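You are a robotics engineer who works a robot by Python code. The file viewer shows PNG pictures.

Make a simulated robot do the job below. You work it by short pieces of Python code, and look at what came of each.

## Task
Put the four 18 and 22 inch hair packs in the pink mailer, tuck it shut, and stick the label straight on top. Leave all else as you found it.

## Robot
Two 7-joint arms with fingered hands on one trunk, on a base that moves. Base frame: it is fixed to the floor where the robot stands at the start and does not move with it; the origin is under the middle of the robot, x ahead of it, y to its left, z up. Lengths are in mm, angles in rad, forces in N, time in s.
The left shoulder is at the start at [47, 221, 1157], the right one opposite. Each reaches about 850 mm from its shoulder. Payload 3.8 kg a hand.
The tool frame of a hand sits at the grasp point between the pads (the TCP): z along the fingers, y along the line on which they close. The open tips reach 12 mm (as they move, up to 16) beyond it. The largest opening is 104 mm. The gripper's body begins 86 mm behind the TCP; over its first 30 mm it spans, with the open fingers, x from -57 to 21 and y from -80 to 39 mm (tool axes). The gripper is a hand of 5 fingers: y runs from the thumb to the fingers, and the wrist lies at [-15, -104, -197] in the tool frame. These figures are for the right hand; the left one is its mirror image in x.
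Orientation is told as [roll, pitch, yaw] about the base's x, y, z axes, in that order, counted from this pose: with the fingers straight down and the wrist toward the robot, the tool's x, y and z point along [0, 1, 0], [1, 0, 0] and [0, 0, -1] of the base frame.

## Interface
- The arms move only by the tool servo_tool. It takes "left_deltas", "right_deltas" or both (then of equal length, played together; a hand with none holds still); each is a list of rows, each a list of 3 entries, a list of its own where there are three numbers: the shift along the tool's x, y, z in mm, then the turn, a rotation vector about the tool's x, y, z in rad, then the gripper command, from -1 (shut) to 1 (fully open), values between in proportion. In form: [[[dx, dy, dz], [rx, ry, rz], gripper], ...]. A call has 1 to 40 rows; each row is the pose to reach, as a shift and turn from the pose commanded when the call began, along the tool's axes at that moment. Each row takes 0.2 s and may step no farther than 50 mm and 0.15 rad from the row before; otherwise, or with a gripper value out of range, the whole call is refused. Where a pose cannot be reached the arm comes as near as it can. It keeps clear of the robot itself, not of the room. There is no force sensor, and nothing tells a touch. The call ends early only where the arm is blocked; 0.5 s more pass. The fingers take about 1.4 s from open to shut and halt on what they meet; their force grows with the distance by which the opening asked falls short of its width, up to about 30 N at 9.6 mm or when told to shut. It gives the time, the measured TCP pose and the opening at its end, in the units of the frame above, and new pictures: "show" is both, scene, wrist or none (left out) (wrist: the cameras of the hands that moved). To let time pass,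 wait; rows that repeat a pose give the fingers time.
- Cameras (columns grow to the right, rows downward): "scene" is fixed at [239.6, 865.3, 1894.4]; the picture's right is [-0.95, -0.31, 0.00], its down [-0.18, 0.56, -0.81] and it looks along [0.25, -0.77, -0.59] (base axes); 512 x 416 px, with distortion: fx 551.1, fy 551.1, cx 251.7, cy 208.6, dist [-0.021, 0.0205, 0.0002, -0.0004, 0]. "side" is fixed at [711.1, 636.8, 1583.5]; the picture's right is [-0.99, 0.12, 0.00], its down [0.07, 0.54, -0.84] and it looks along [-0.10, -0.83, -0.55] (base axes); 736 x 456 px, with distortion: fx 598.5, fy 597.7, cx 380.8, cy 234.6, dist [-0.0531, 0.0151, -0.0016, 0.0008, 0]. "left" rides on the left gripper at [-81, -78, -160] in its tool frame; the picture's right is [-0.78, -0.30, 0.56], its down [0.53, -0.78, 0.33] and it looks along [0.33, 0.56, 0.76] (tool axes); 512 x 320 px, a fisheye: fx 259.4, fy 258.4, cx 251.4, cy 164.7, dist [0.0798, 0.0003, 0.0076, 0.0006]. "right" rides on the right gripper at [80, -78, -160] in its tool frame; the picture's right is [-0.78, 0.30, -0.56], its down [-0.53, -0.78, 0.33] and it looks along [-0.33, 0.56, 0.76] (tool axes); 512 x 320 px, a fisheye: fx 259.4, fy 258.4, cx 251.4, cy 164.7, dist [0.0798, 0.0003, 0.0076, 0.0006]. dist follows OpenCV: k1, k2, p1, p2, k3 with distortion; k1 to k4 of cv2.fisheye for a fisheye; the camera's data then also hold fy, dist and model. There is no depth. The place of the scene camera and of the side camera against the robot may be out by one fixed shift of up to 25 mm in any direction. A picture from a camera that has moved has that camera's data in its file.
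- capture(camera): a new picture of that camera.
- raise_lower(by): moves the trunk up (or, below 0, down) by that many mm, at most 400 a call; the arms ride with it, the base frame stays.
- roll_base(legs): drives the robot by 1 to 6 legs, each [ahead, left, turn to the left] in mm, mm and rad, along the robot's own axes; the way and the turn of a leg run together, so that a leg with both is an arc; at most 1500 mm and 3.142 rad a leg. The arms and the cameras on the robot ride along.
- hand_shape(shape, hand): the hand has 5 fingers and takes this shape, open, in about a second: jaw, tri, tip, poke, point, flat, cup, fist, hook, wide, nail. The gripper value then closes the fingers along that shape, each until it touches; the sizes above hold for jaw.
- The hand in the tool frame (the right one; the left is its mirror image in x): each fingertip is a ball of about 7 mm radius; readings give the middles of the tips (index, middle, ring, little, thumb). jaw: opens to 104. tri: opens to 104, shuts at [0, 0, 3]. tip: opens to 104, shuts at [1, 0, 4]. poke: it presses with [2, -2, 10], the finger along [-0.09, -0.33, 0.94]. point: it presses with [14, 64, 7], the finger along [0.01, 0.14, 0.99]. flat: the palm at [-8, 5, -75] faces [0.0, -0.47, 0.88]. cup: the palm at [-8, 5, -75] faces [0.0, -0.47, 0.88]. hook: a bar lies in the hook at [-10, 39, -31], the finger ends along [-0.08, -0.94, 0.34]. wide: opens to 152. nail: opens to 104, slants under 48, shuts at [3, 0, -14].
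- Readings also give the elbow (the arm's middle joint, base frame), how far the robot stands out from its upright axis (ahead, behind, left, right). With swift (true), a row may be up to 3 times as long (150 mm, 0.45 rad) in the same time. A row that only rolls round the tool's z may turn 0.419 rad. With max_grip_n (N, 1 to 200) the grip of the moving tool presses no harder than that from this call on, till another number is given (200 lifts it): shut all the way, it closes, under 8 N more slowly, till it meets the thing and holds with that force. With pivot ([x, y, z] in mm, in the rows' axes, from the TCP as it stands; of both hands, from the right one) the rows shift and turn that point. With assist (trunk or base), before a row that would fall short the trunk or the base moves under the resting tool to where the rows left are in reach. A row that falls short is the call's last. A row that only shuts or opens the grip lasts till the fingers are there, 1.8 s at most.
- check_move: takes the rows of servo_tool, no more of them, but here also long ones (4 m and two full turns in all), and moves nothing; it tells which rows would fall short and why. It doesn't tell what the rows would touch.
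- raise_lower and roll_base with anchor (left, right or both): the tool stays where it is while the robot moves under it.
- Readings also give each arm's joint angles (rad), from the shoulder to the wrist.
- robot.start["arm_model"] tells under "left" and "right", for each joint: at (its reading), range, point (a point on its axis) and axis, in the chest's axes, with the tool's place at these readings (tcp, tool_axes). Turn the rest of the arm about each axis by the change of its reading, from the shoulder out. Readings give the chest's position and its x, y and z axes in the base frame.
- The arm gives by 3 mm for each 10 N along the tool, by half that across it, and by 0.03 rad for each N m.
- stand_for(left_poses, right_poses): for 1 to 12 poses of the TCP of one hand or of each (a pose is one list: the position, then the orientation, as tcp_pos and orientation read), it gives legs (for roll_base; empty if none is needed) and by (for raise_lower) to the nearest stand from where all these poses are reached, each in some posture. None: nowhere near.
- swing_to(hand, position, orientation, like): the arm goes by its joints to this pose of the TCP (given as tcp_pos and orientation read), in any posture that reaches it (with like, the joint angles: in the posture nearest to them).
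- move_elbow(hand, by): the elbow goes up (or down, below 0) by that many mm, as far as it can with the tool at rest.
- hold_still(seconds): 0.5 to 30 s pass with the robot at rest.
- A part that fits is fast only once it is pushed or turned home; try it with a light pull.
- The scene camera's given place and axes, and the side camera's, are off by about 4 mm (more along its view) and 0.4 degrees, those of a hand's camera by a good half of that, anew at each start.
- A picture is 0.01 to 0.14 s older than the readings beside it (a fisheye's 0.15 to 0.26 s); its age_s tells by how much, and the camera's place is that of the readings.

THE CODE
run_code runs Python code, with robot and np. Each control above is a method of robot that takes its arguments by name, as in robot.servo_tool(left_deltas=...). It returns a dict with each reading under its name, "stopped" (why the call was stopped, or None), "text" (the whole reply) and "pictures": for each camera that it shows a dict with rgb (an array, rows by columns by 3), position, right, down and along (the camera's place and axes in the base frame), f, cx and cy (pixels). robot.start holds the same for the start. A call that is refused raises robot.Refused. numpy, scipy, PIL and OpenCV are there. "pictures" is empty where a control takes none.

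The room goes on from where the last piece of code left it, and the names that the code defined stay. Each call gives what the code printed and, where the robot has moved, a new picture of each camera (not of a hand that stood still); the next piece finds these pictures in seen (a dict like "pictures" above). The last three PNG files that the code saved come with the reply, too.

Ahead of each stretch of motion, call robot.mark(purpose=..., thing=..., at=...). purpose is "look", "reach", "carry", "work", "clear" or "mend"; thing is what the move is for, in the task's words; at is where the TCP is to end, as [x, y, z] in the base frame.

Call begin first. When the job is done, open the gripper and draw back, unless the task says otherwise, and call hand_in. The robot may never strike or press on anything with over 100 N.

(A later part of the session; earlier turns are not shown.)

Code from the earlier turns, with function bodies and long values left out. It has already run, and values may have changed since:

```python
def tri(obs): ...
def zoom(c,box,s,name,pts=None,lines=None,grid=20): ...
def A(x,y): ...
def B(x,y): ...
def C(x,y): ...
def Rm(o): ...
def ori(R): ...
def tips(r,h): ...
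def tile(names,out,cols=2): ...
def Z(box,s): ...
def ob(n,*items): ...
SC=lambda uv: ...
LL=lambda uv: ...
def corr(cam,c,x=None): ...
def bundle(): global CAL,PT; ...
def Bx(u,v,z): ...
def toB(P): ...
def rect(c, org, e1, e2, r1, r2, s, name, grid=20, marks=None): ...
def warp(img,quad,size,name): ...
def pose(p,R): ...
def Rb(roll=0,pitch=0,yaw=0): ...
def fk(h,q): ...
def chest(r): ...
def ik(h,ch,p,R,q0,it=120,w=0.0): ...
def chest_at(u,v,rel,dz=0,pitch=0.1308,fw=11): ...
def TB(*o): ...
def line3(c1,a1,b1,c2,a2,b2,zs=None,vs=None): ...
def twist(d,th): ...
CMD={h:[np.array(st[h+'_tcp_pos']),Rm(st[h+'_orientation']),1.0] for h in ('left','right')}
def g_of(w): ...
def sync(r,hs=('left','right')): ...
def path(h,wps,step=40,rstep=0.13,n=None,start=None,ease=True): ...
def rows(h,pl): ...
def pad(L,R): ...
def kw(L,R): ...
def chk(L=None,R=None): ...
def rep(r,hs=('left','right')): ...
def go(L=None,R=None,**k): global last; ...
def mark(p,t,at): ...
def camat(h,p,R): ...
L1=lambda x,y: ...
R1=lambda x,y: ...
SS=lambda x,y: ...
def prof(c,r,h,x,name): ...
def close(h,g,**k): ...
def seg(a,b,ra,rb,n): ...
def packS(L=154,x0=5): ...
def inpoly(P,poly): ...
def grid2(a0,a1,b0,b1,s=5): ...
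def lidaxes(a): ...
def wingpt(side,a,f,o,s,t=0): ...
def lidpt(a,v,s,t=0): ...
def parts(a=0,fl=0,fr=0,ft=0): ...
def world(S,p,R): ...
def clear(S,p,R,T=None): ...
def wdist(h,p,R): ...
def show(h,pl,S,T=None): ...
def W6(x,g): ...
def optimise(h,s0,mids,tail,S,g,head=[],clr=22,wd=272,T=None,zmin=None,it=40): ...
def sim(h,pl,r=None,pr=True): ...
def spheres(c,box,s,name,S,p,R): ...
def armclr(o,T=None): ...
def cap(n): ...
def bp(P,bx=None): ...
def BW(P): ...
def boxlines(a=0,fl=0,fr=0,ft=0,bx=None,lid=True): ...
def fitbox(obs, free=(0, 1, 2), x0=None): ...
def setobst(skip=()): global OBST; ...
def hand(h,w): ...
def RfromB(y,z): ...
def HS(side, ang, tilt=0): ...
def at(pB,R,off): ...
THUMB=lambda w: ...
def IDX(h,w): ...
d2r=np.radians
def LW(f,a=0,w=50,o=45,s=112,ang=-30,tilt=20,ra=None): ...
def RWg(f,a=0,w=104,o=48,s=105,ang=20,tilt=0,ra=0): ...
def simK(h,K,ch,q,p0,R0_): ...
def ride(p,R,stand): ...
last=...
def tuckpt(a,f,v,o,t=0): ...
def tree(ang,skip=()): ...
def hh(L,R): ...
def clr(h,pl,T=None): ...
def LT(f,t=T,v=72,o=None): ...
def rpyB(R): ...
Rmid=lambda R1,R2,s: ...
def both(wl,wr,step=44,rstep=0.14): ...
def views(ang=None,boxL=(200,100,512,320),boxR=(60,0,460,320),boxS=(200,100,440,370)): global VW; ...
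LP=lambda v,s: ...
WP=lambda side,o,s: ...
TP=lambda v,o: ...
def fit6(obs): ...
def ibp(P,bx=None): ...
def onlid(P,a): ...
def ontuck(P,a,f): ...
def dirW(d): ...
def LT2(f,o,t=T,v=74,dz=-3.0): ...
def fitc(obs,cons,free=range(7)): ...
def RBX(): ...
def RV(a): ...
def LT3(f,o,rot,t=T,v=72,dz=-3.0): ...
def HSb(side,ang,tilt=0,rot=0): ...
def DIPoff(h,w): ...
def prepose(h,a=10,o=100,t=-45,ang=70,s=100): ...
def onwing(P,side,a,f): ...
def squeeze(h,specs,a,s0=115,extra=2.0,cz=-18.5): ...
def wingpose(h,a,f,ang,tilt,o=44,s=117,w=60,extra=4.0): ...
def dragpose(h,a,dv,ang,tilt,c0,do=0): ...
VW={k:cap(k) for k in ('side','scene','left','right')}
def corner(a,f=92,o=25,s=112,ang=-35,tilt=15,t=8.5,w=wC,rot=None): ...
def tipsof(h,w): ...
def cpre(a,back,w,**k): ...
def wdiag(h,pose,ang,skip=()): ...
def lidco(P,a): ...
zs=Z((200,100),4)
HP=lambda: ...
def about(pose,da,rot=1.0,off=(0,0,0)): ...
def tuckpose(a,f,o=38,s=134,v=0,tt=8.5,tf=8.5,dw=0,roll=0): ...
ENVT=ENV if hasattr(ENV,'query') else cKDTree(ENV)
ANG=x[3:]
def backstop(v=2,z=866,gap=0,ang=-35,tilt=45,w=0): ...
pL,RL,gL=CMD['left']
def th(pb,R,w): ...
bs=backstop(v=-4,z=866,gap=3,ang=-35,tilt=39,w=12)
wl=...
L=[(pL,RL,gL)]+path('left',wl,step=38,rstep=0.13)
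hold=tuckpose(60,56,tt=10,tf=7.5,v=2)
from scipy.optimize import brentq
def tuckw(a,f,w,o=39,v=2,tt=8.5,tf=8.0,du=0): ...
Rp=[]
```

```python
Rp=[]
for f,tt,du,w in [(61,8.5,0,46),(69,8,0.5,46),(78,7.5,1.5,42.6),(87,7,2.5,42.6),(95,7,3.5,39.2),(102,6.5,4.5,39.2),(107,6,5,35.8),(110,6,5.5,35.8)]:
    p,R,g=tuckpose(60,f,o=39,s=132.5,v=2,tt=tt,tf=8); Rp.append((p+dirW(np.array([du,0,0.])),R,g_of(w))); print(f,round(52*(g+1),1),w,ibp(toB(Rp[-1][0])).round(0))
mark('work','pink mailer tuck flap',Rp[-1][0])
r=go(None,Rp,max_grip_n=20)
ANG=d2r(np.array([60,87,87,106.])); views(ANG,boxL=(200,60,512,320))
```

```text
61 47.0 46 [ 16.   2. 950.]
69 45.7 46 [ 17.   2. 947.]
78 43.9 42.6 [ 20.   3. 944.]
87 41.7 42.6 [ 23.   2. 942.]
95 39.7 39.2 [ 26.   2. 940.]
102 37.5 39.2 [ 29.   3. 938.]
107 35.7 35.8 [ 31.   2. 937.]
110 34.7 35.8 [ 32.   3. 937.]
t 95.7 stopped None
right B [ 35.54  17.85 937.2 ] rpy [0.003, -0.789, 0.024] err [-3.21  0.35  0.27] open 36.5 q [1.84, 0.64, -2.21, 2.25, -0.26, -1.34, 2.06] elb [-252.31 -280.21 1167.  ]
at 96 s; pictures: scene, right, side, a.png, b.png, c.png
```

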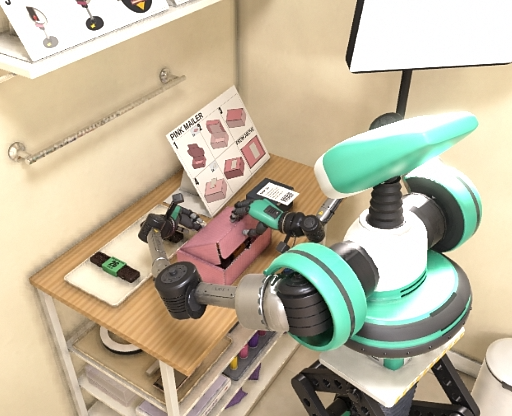

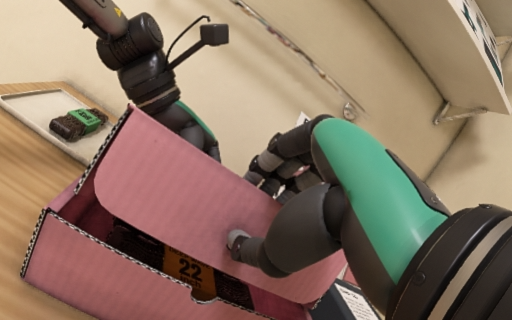

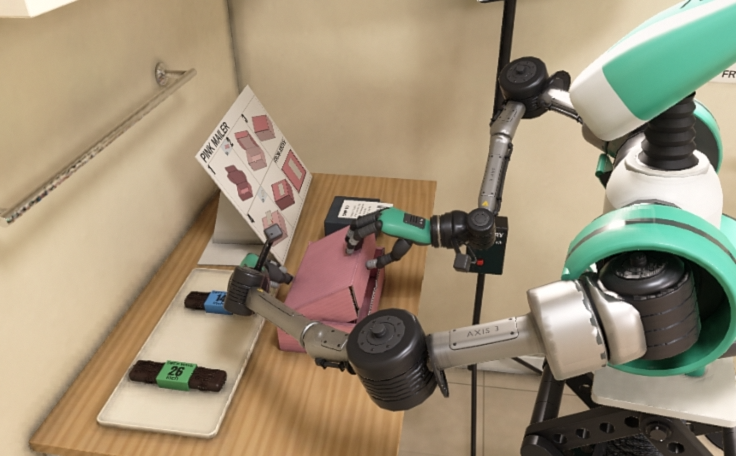

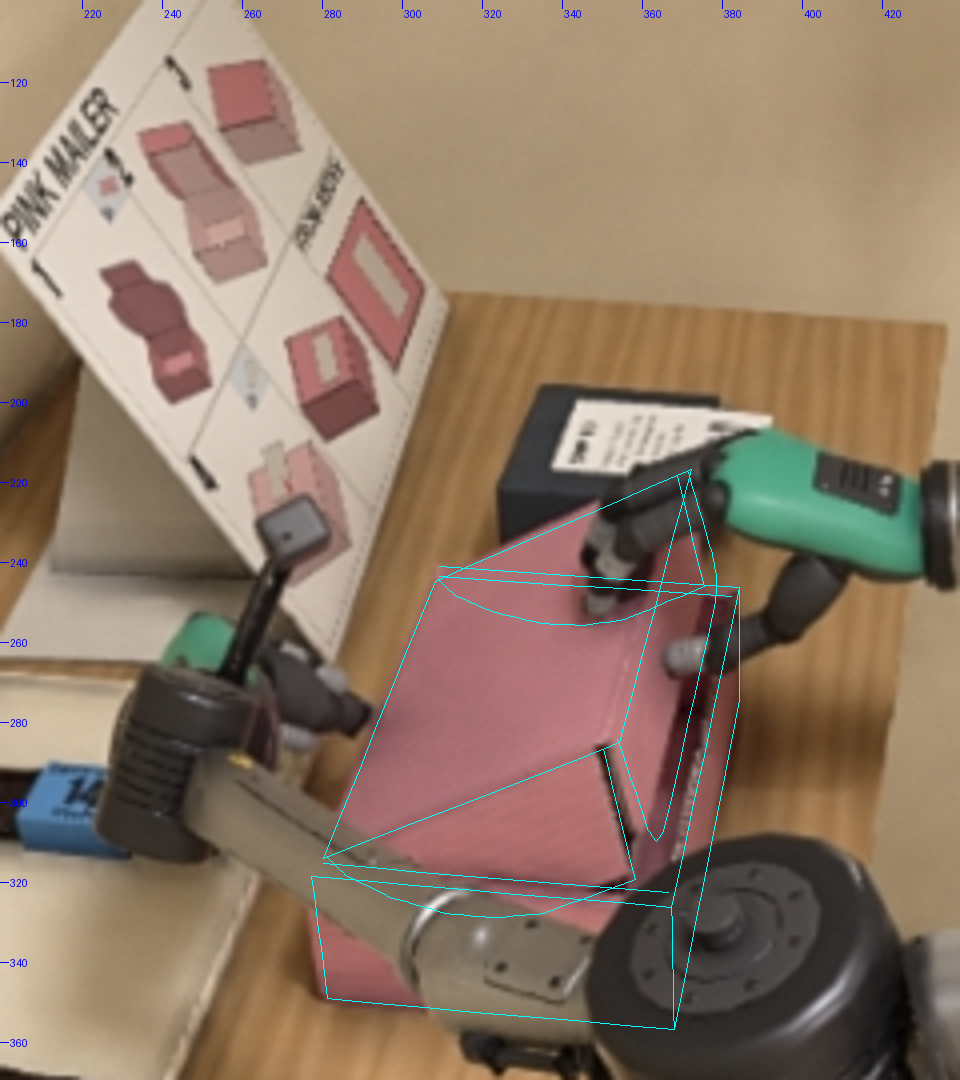

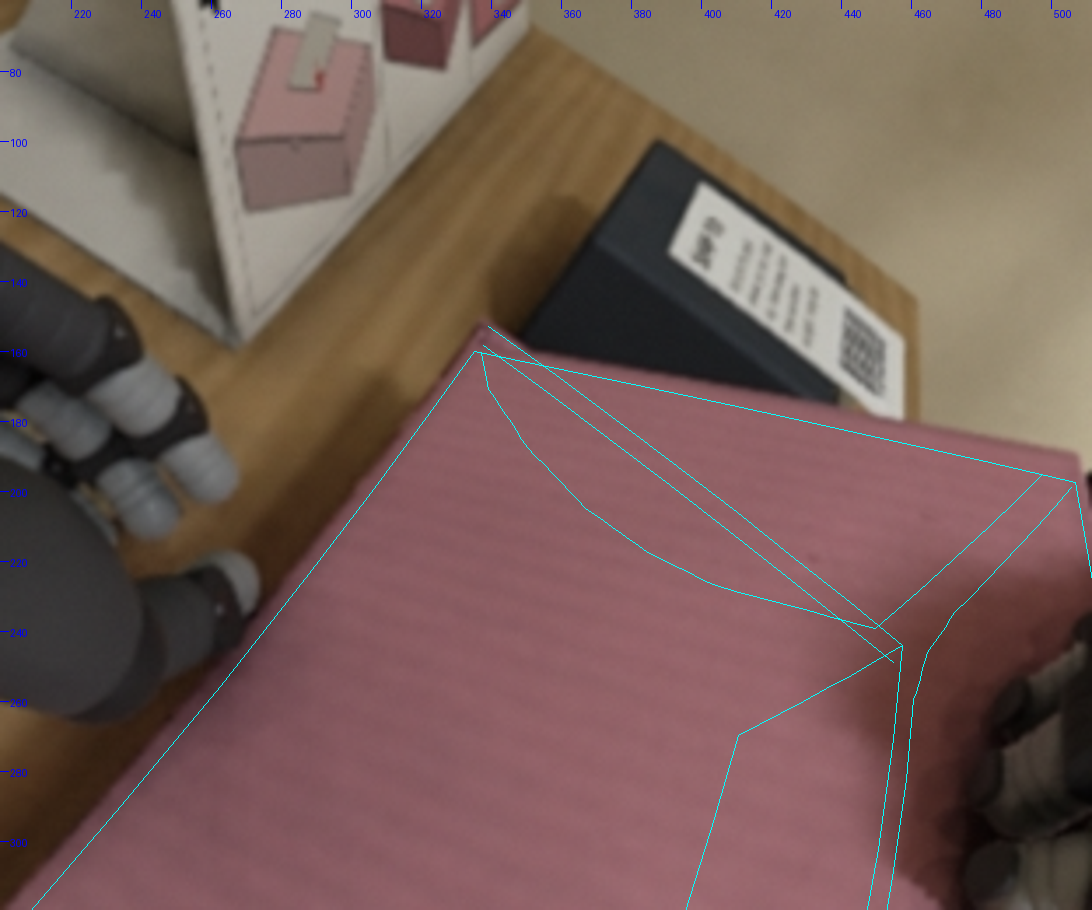

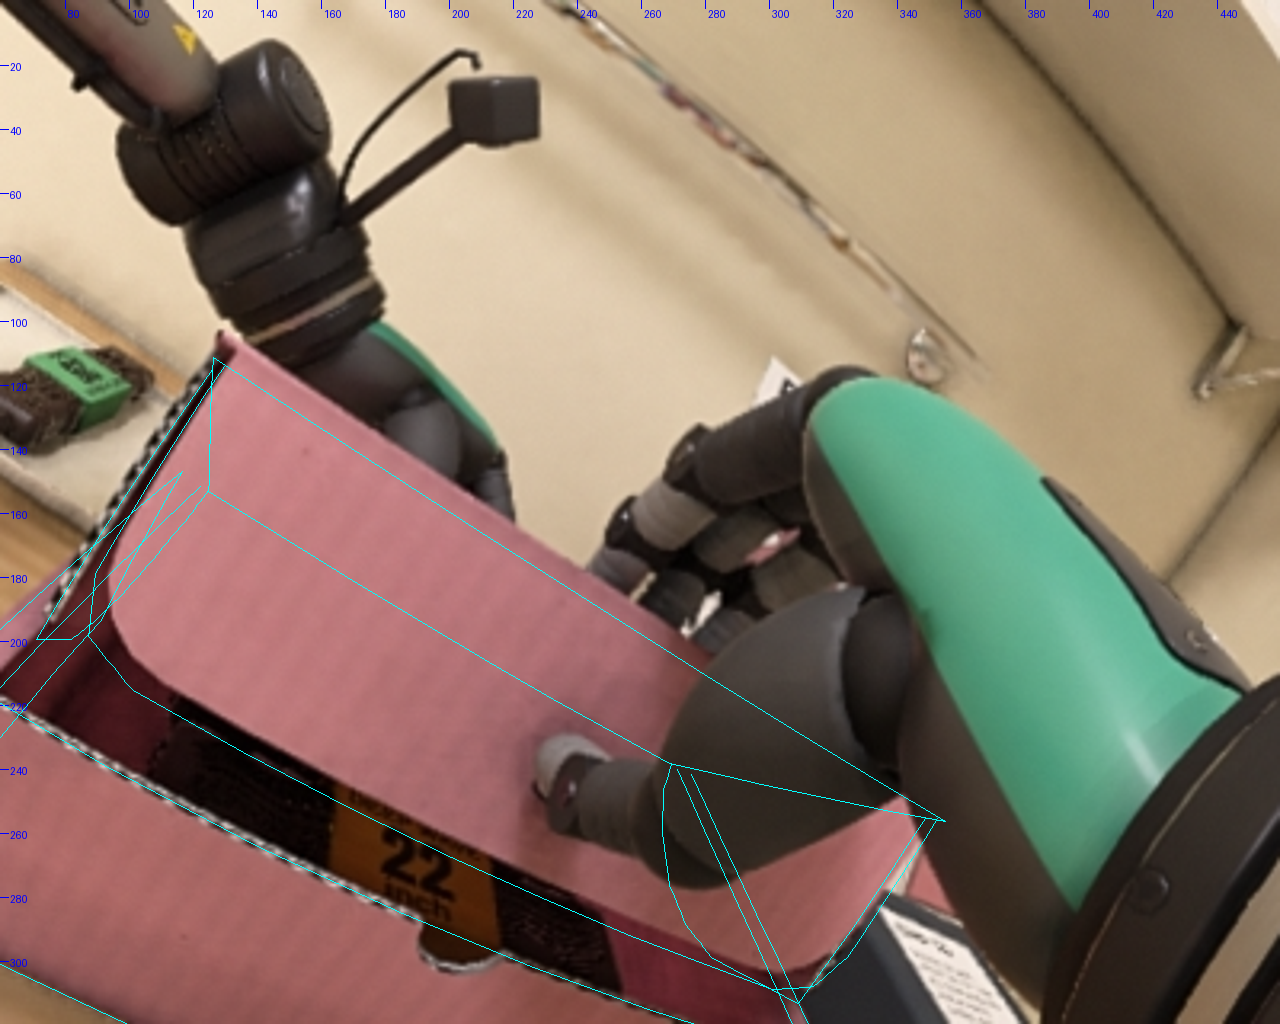

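```python
zc_=Z((140,140),7)
zoom(VW['scene'],(160,170,310,300),7,'a.png',lines=boxlines(*d2r(np.array([58,87,87,112.]))))
zoom(VW['right'],(0,90,200,300),5,'b.png',lines=boxlines(*d2r(np.array([58,87,87,112.]))))
zoom(VW['side'],(320,220,410,330),9,'c.png',lines=boxlines(*d2r(np.array([58,87,87,112.]))))
print(lidco(toB(tips(last,'right')),58).round(0).tolist())
print(ibp(toB(tips(last,'right'))).round(0).tolist(),ibp(toB(tips(last,'left'))).round(0).tolist())
```

```text
[[132.0, 9.0, -5.0], [132.0, -8.0, -5.0], [135.0, -25.0, -4.0], [146.0, -41.0, -8.0], [143.0, 1.0, 41.0]]
[[47.0, 9.0, 952.0], [48.0, -8.0, 952.0], [44.0, -25.0, 953.0], [37.0, -40.0, 962.0], [14.0, 2.0, 919.0]] [[188.0, -25.0, 872.0], [193.0, -16.0, 860.0], [202.0, -6.0, 849.0], [214.0, 10.0, 844.0], [169.0, -6.0, 869.0]]
at 96 s; pictures: a.png, b.png, c.png
```

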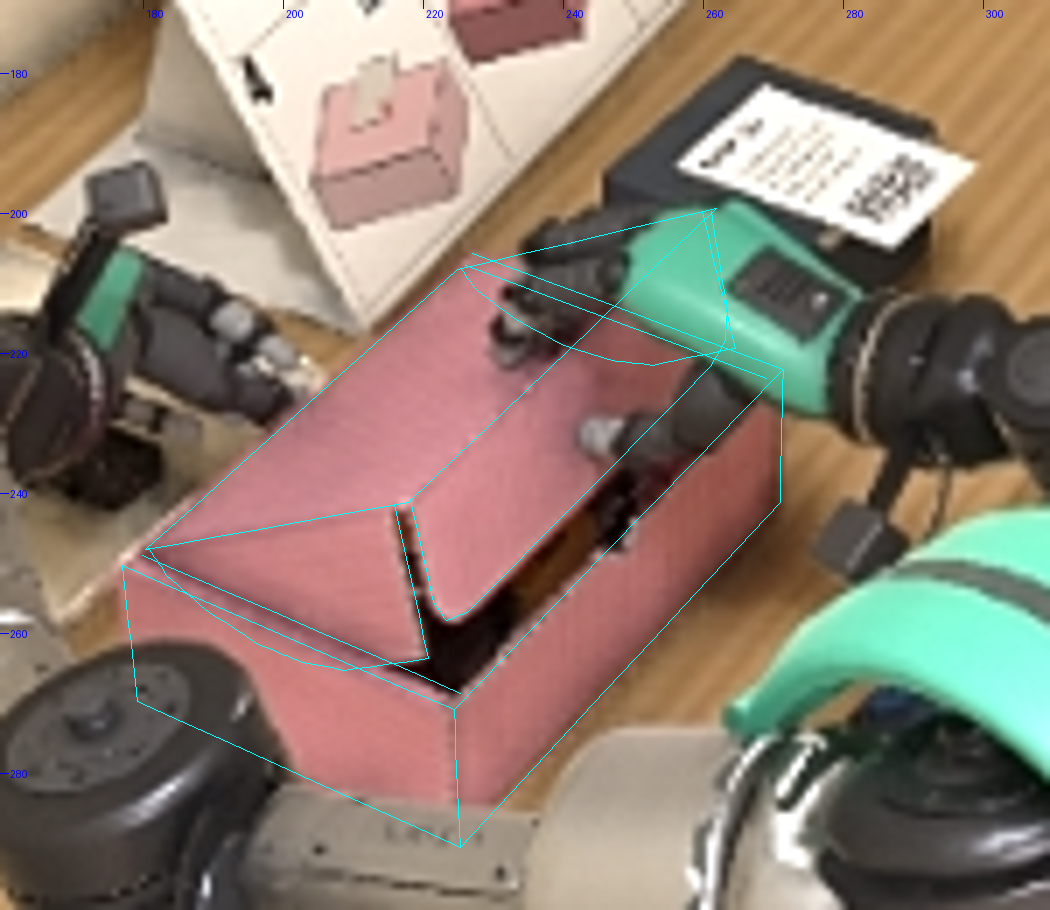

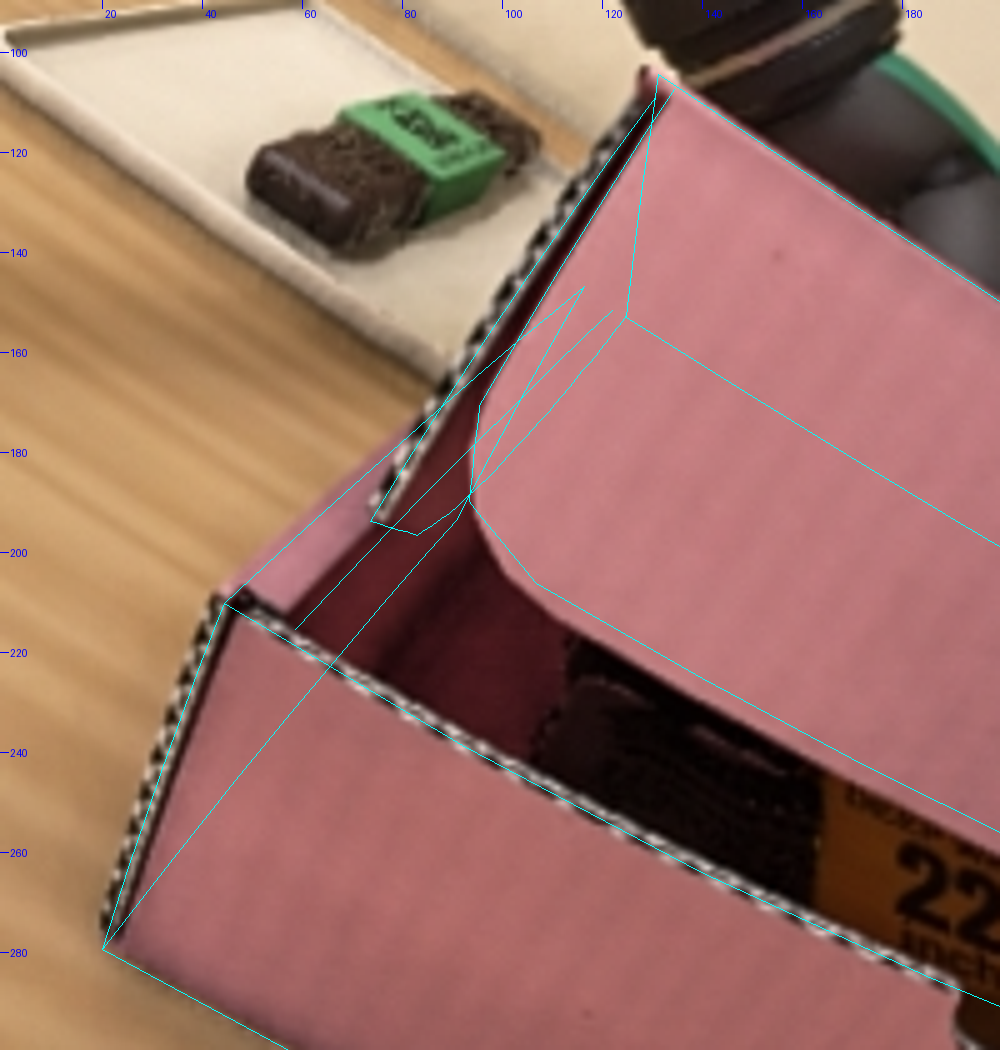

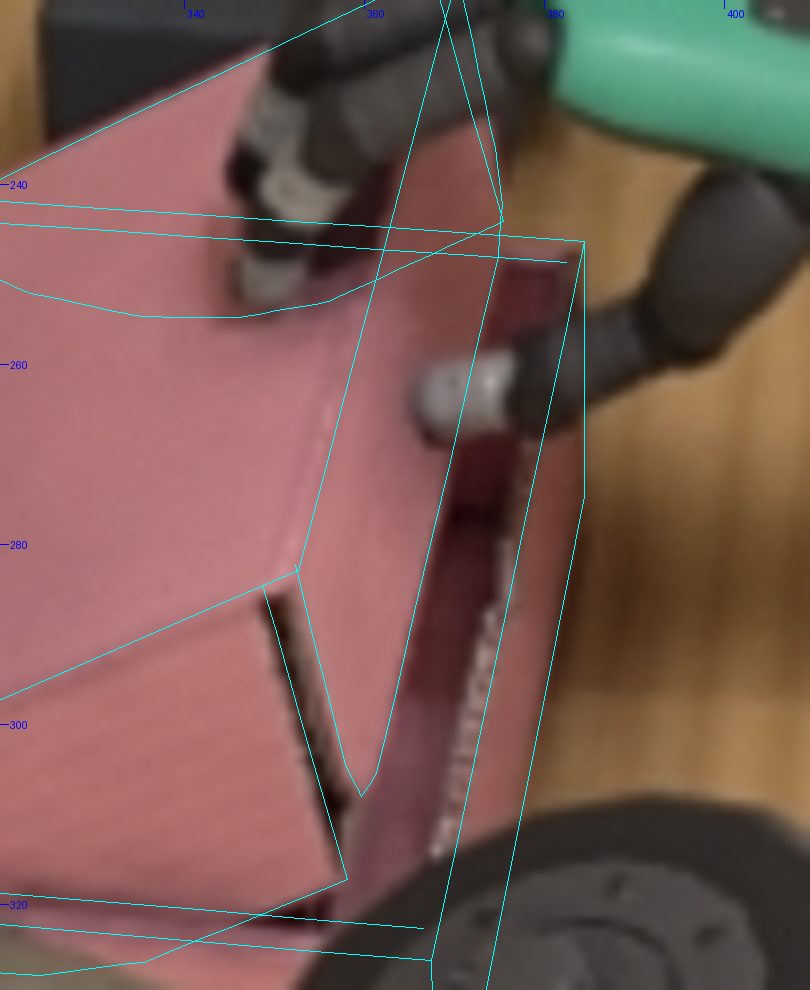

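```python
BOX=np.array([7.7,15.6,d2r(1.4)])
Rp=[]
for d,du in [(2,0),(5.5,0),(9,-0.5),(12,-1.5),(13,-2.5)]:
    p,R,g=about(CMD['right'],d,0.7,THUMB(36)); Rp.append((p+dirW(np.array([du,0,0.])),R,g))
    print(d,ibp(world(tipsof('right',36),*Rp[-1][:2]))[[0,4]].round(0).tolist(),wdiag('right',Rp[-1],[58.3+d,87,87,111],('wl','wr','back','sides')))
o=sim('right',Rp); print(armclr(o,ENVT))
mark('work','pink mailer tuck flap',Rp[-1][0])
r=go(None,Rp)
ANG=d2r(np.array([70,87,87,108.])); views(ANG,boxL=(200,60,512,320),boxR=(0,60,400,320))
```

```text
2 [[49.0, 9.0, 948.0], [14.0, 3.0, 912.0]] {'lid': (-1, 0), 'tuck': (-5, 32), 'front': (29, 32), 'env': (100, 32)}
5.5 [[46.0, 9.0, 940.0], [12.0, 3.0, 903.0]] {'lid': (-1, 0), 'tuck': (-5, 32), 'front': (20, 32), 'env': (92, 32)}
9 [[42.0, 9.0, 933.0], [11.0, 3.0, 894.0]] {'lid': (-2, 0), 'tuck': (-5, 32), 'front': (11, 32), 'env': (83, 32)}
12 [[39.0, 9.0, 926.0], [9.0, 3.0, 887.0]] {'lid': (-2, 0), 'tuck': (-4, 32), 'front': (4, 32), 'env': (75, 32)}
13 [[38.0, 9.0, 924.0], [8.0, 3.0, 884.0]] {'lid': (-2, 0), 'tuck': (-3, 32), 'front': (2, 32), 'env': (72, 32)}
[1.81, 0.62, -2.23, 2.23, -0.31, -1.36, 2.08] 0 elb [-248.61 -275.75 1161.81] wr [-177.76   -2.64  992.06]
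[1.77, 0.61, -2.25, 2.21, -0.39, -1.4, 2.1] 0 elb [-245.89 -273.14 1151.69] wr [-182.81   -2.77  974.65]
[1.73, 0.59, -2.27, 2.19, -0.47, -1.45, 2.13] 0 elb [-243.15 -269.95 1141.4 ] wr [-187.44   -2.88  957.01]
[1.7, 0.58, -2.29, 2.16, -0.53, -1.48, 2.15] 0 elb [-240.9  -266.8  1132.43] wr [-191.26   -2.98  941.76]
[1.69, 0.57, -2.3, 2.15, -0.55, -1.5, 2.16] 0 elb [-240.31 -265.81 1129.42] wr [-193.09   -3.02  936.72]
[183.46 171.04 159.12 149.54 146.95]
t 97.2 stopped None
right B [ 25.05  17.15 906.9 ] rpy [0.002, -0.945, 0.023] err [-2.7  -0.08  0.61] open 36.5 q [1.57, 0.65, -2.19, 2.16, -0.62, -1.44, 2.07] elb [-259.61 -278.17 1105.1 ]
at 97 s; pictures: scene, right, side, a.png, b.png, c.png
```

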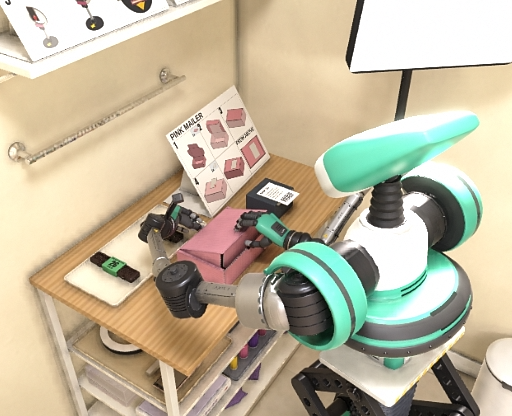

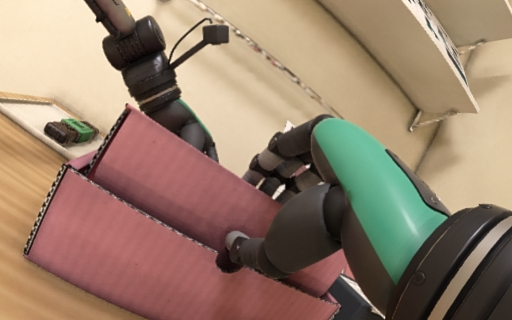

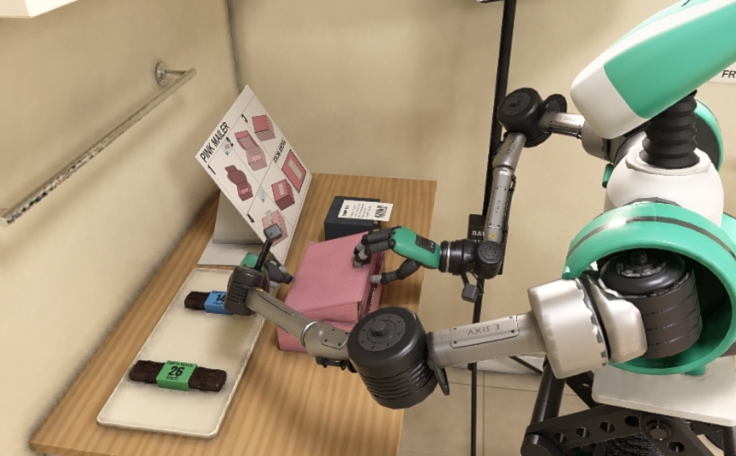

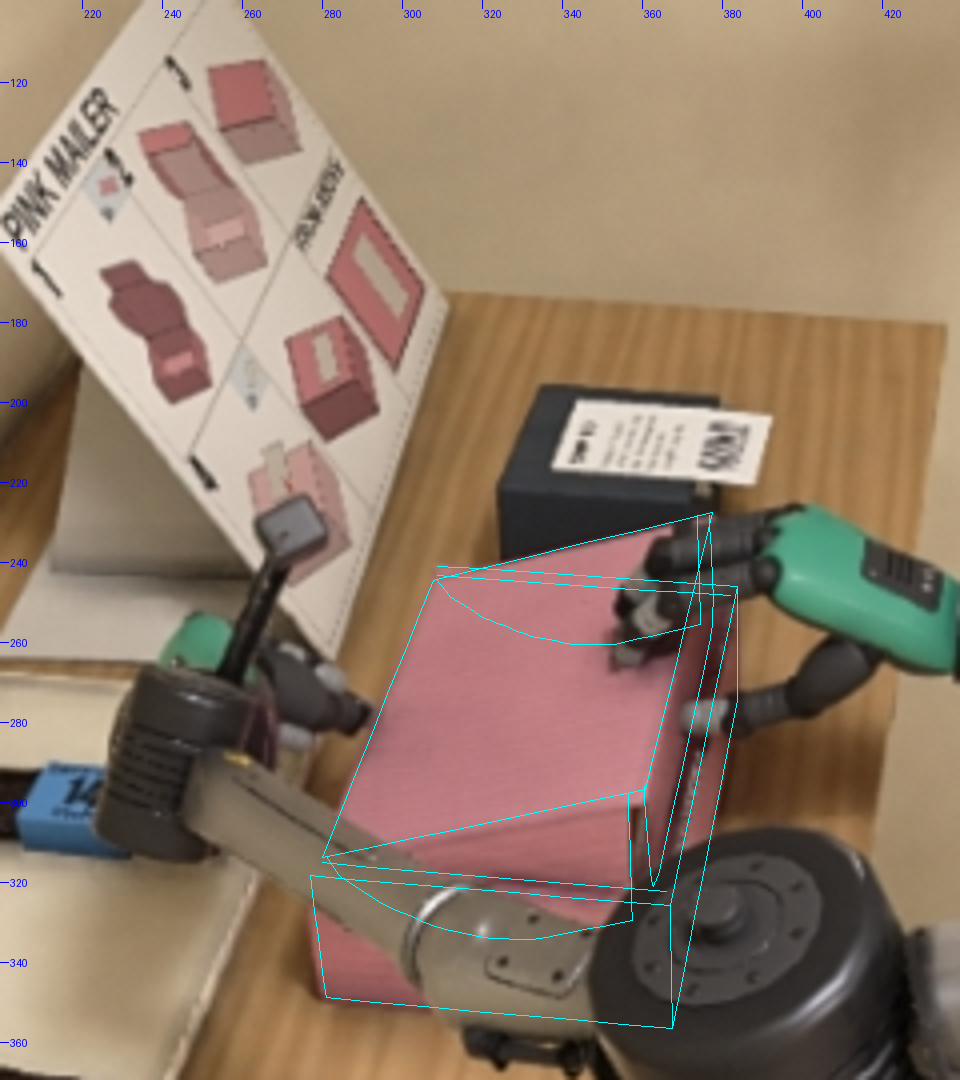

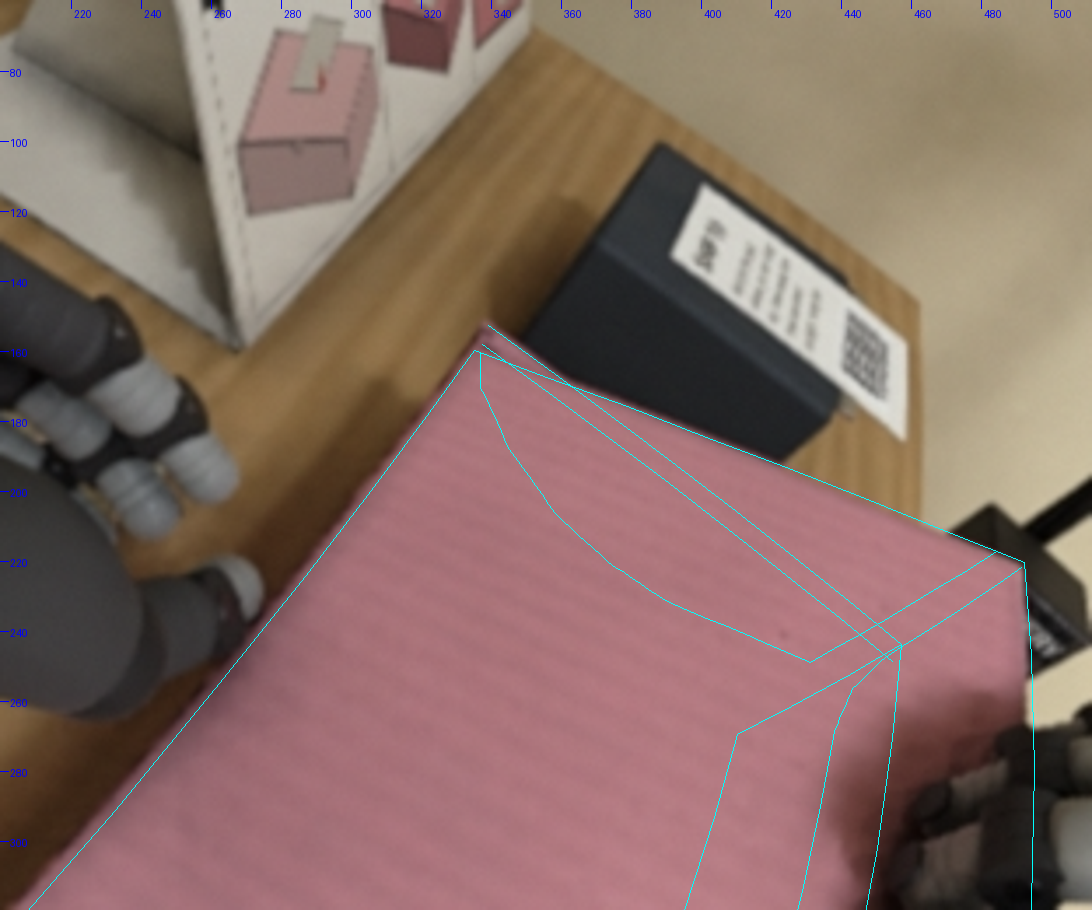

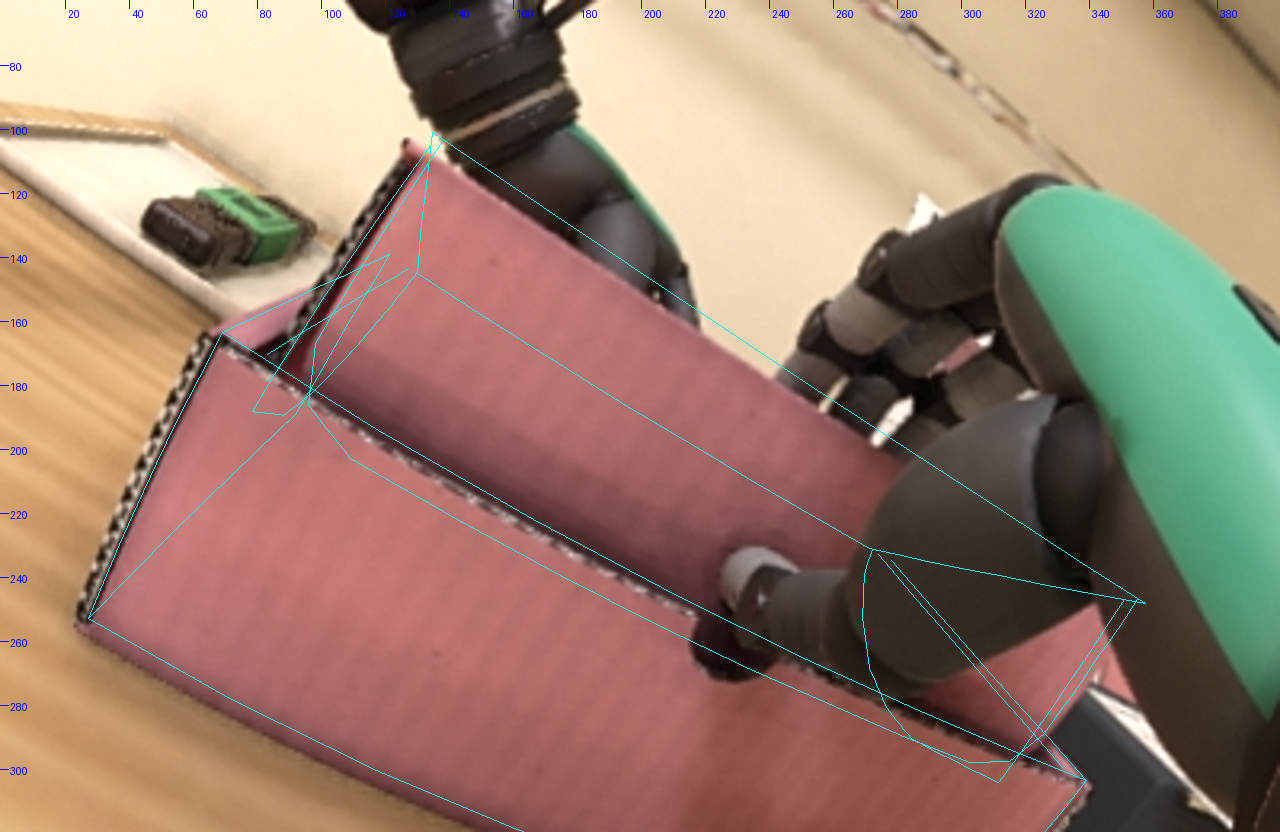

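```python
def presspose(a,pit,s,t,v=9,w=36):
    pit=d2r(pit); R=RBX()@RfromB(np.array([np.cos(pit),0,-np.sin(pit)]),np.array([-np.sin(pit),0,-np.cos(pit)]))
    return at(bp(lidpt(d2r(a),v,s,t)),R,tipsof('right',w)[0]),R,g_of(w)
print(lidco(world(tipsof('right',36),*CMD['right'][:2]),70.5).round(1)[0])
Rp=[presspose(a,p,s,t,w=35.8) for a,p,s,t in [(71,-48,130,6),(72.5,-40,132,6.5),(75.5,-32,133,6.5),(79.5,-25,134,6.5),(84,-20,134,6.5),(88,-18,134,6),(91,-18,134,5)]]
for p in Rp: print(ibp(world(tipsof('right',36),*p[:2]))[[0,4]].round(0).tolist())
mark('work','pink mailer lid',Rp[-1][0])
r=go(None,Rp)
ANG=d2r(np.array([90,87,87,91.])); views(ANG,boxL=(200,60,512,320),boxR=(0,60,400,320))
print(ibp(toB(tips(last,'right'))).round(1).tolist())
```

```text
[127.7   8.6  -3.6]
[[36.0, 9.0, 926.0], [2.0, 3.0, 890.0]]
[[33.0, 9.0, 924.0], [-6.0, 3.0, 893.0]]
[[30.0, 10.0, 918.0], [-13.0, 4.0, 892.0]]
[[27.0, 9.0, 909.0], [-19.0, 3.0, 889.0]]
[[25.0, 10.0, 899.0], [-23.0, 4.0, 882.0]]
[[23.0, 10.0, 889.0], [-24.0, 4.0, 874.0]]
[[23.0, 10.0, 881.0], [-25.0, 4.0, 866.0]]
t 99.2 stopped None
right B [  4.81  17.6  878.7 ] rpy [0.005, -0.324, 0.021] err [-1.13  0.47  1.84] open 37.6 q [1.77, 0.69, -2.05, 2.22, 0.28, -1.14, 1.74] elb [-260.63 -288.41 1157.9 ]
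[[22.0, 10.4, 882.7], [22.2, -7.2, 884.4], [21.4, -24.0, 886.7], [19.0, -39.4, 898.5], [-26.6, 3.8, 867.5]]
at 99 s; pictures: scene, right, side, a.png, b.png, c.png
```

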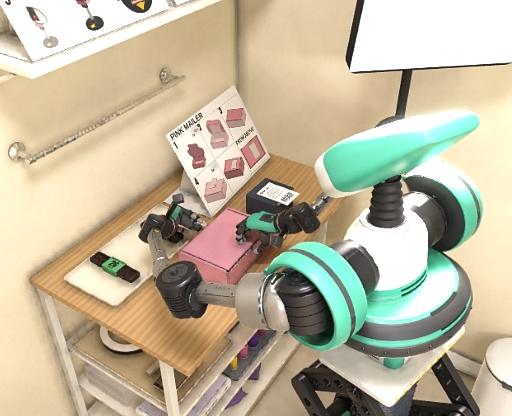

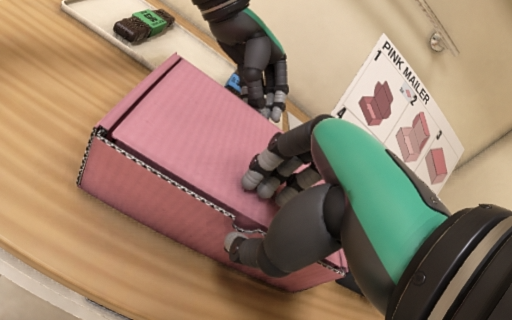

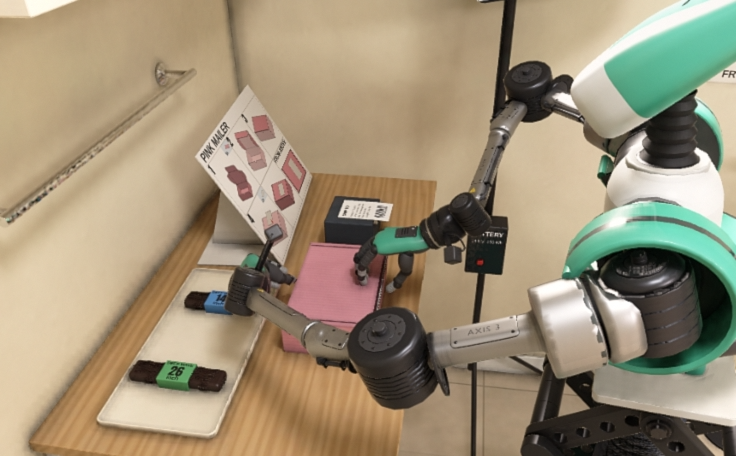

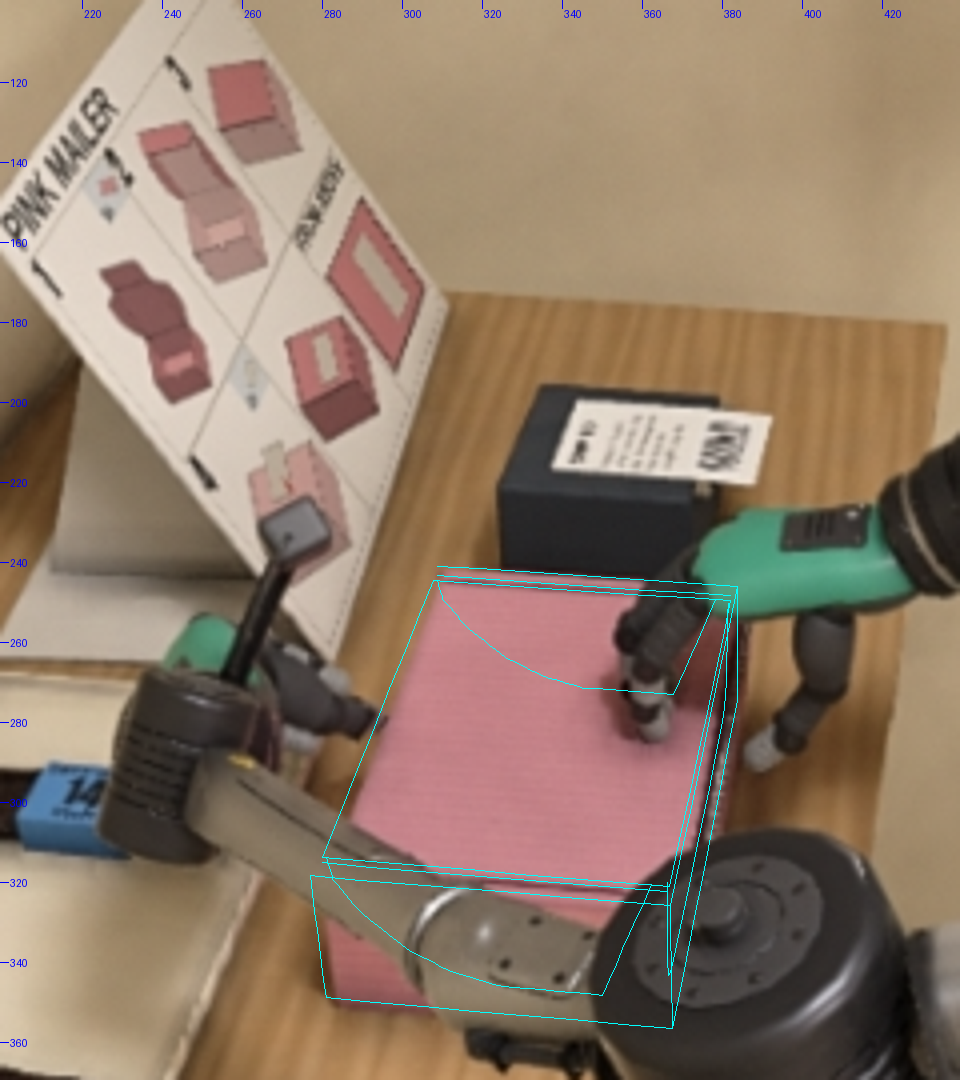

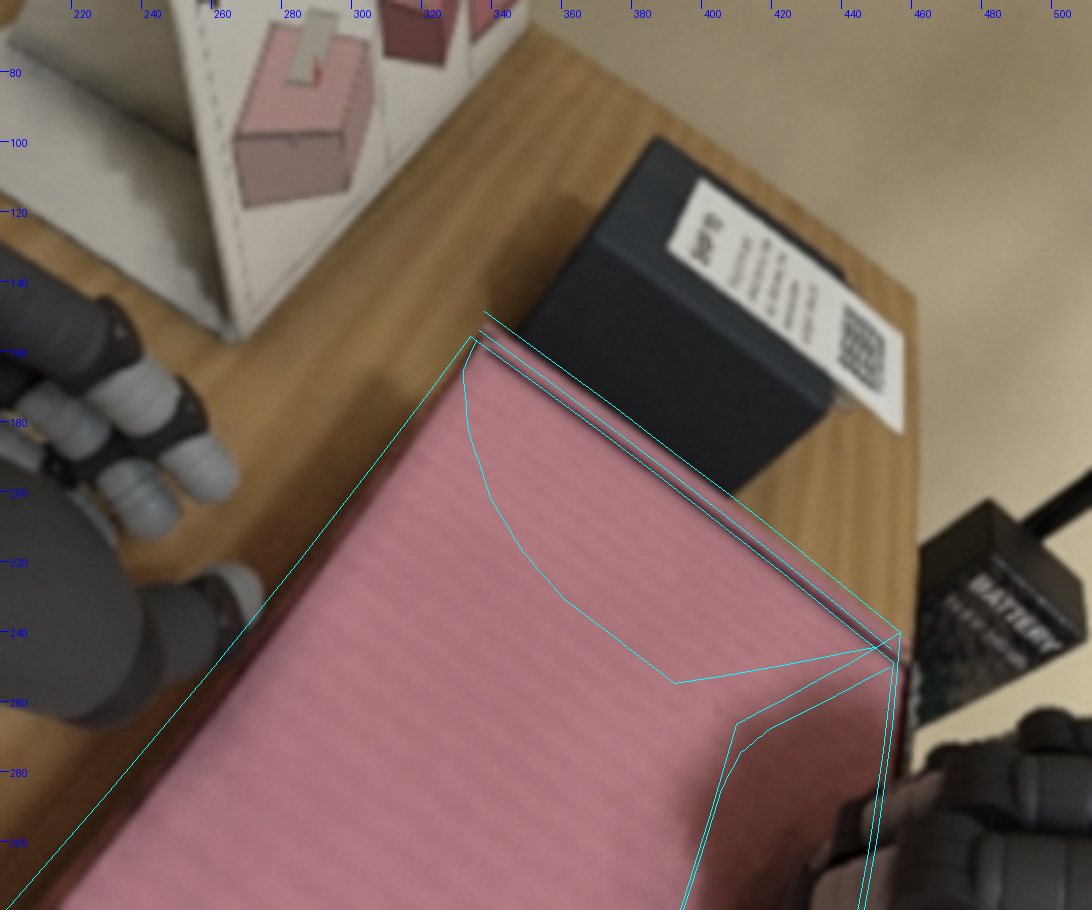

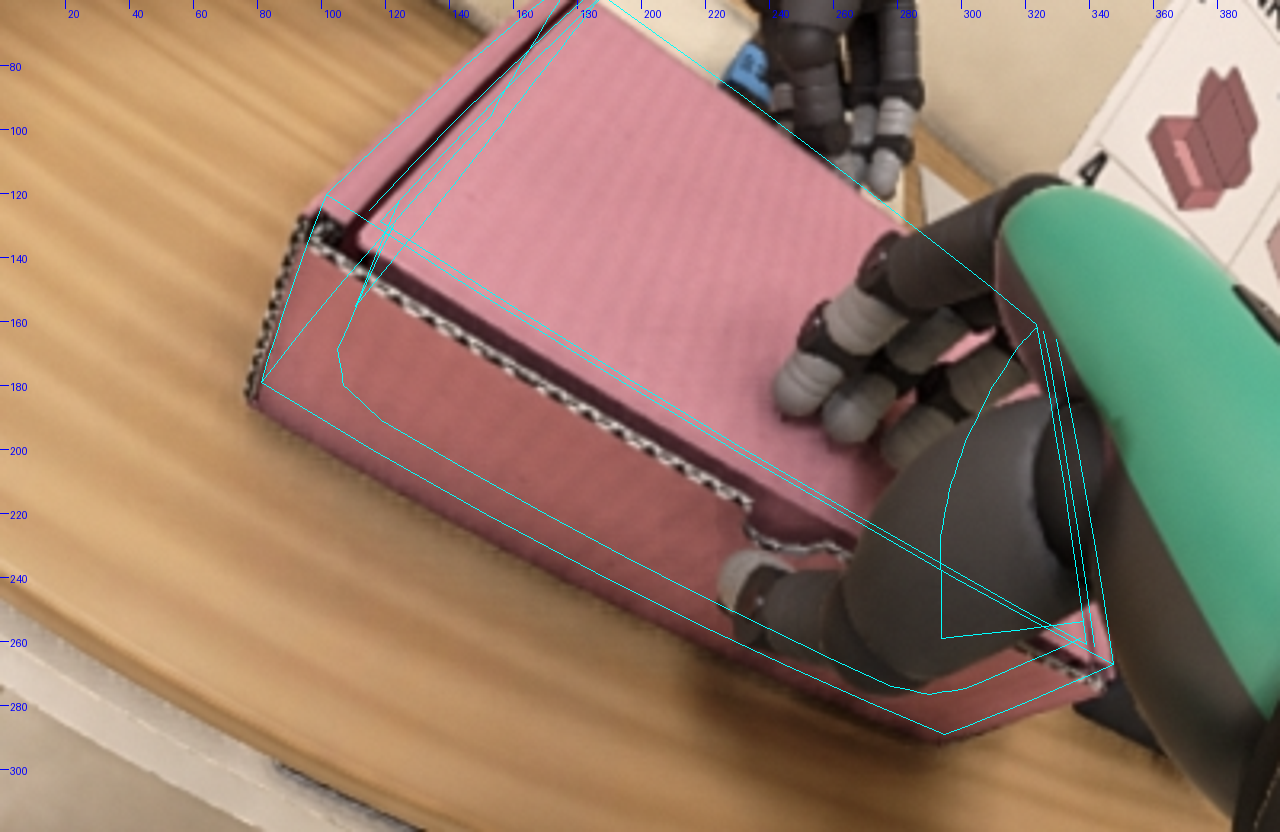

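```python
zr=Z((0,60),3.2); zl=Z((200,60),3.5)
obs=[(VW['right'],zr(300,214),np.array([0,123.5,878.])),(VW['right'],zr(246,398),np.array([0,123.5,805.])),(VW['right'],zr(362,240),LP(110.5,153.8)),(VW['right'],zr(1108,684),np.array([0,-123.5,878.])),(VW['right'],zr(940,745),np.array([0,-123.5,805.])),
(VW['left'],zl(489,322),np.array([158,-123.5,878.])),(VW['left'],zl(914,660),np.array([0,-123.5,878.])),(VW['left'],zl(901,678),LP(-110.5,153.8)),
(VW['side'],zs(333,1003),np.array([159,123.5,805.])),(VW['side'],zs(447,570),np.array([158,-123.5,878.]))]
x=fitc(obs,[],range(4))
BOX=x[:3]; ANG=x[3:]; setobst()
LAB=np.array([[131,-211,877],[131,-289,877],[16,-289,877],[16,-211,877],[131,-211,877.]])
zoom(VW['side'],(315,185,405,245),11,'a.png',lines=[BW(LAB)])
zoom(VW['left'],(360,90,480,210),8,'b.png',lines=[BW(LAB)])
zoom(VW['scene'],(240,170,310,220),13,'c.png',lines=[BW(LAB)])
```

```text
fit [ 1.3 17.3] deg [ 1.8 90.5 87.  87.  91. ] res [ 0.6 -1.4 -1.2  0.2 -0.8 -0.4  1.6 -1.6  0.7  0.9  2.4  1.4 -0.3 -3.9 -0.4 -0.4  1.8 -0.  -0.1 -0.2]
at 99 s; pictures: a.png, b.png, c.png
```

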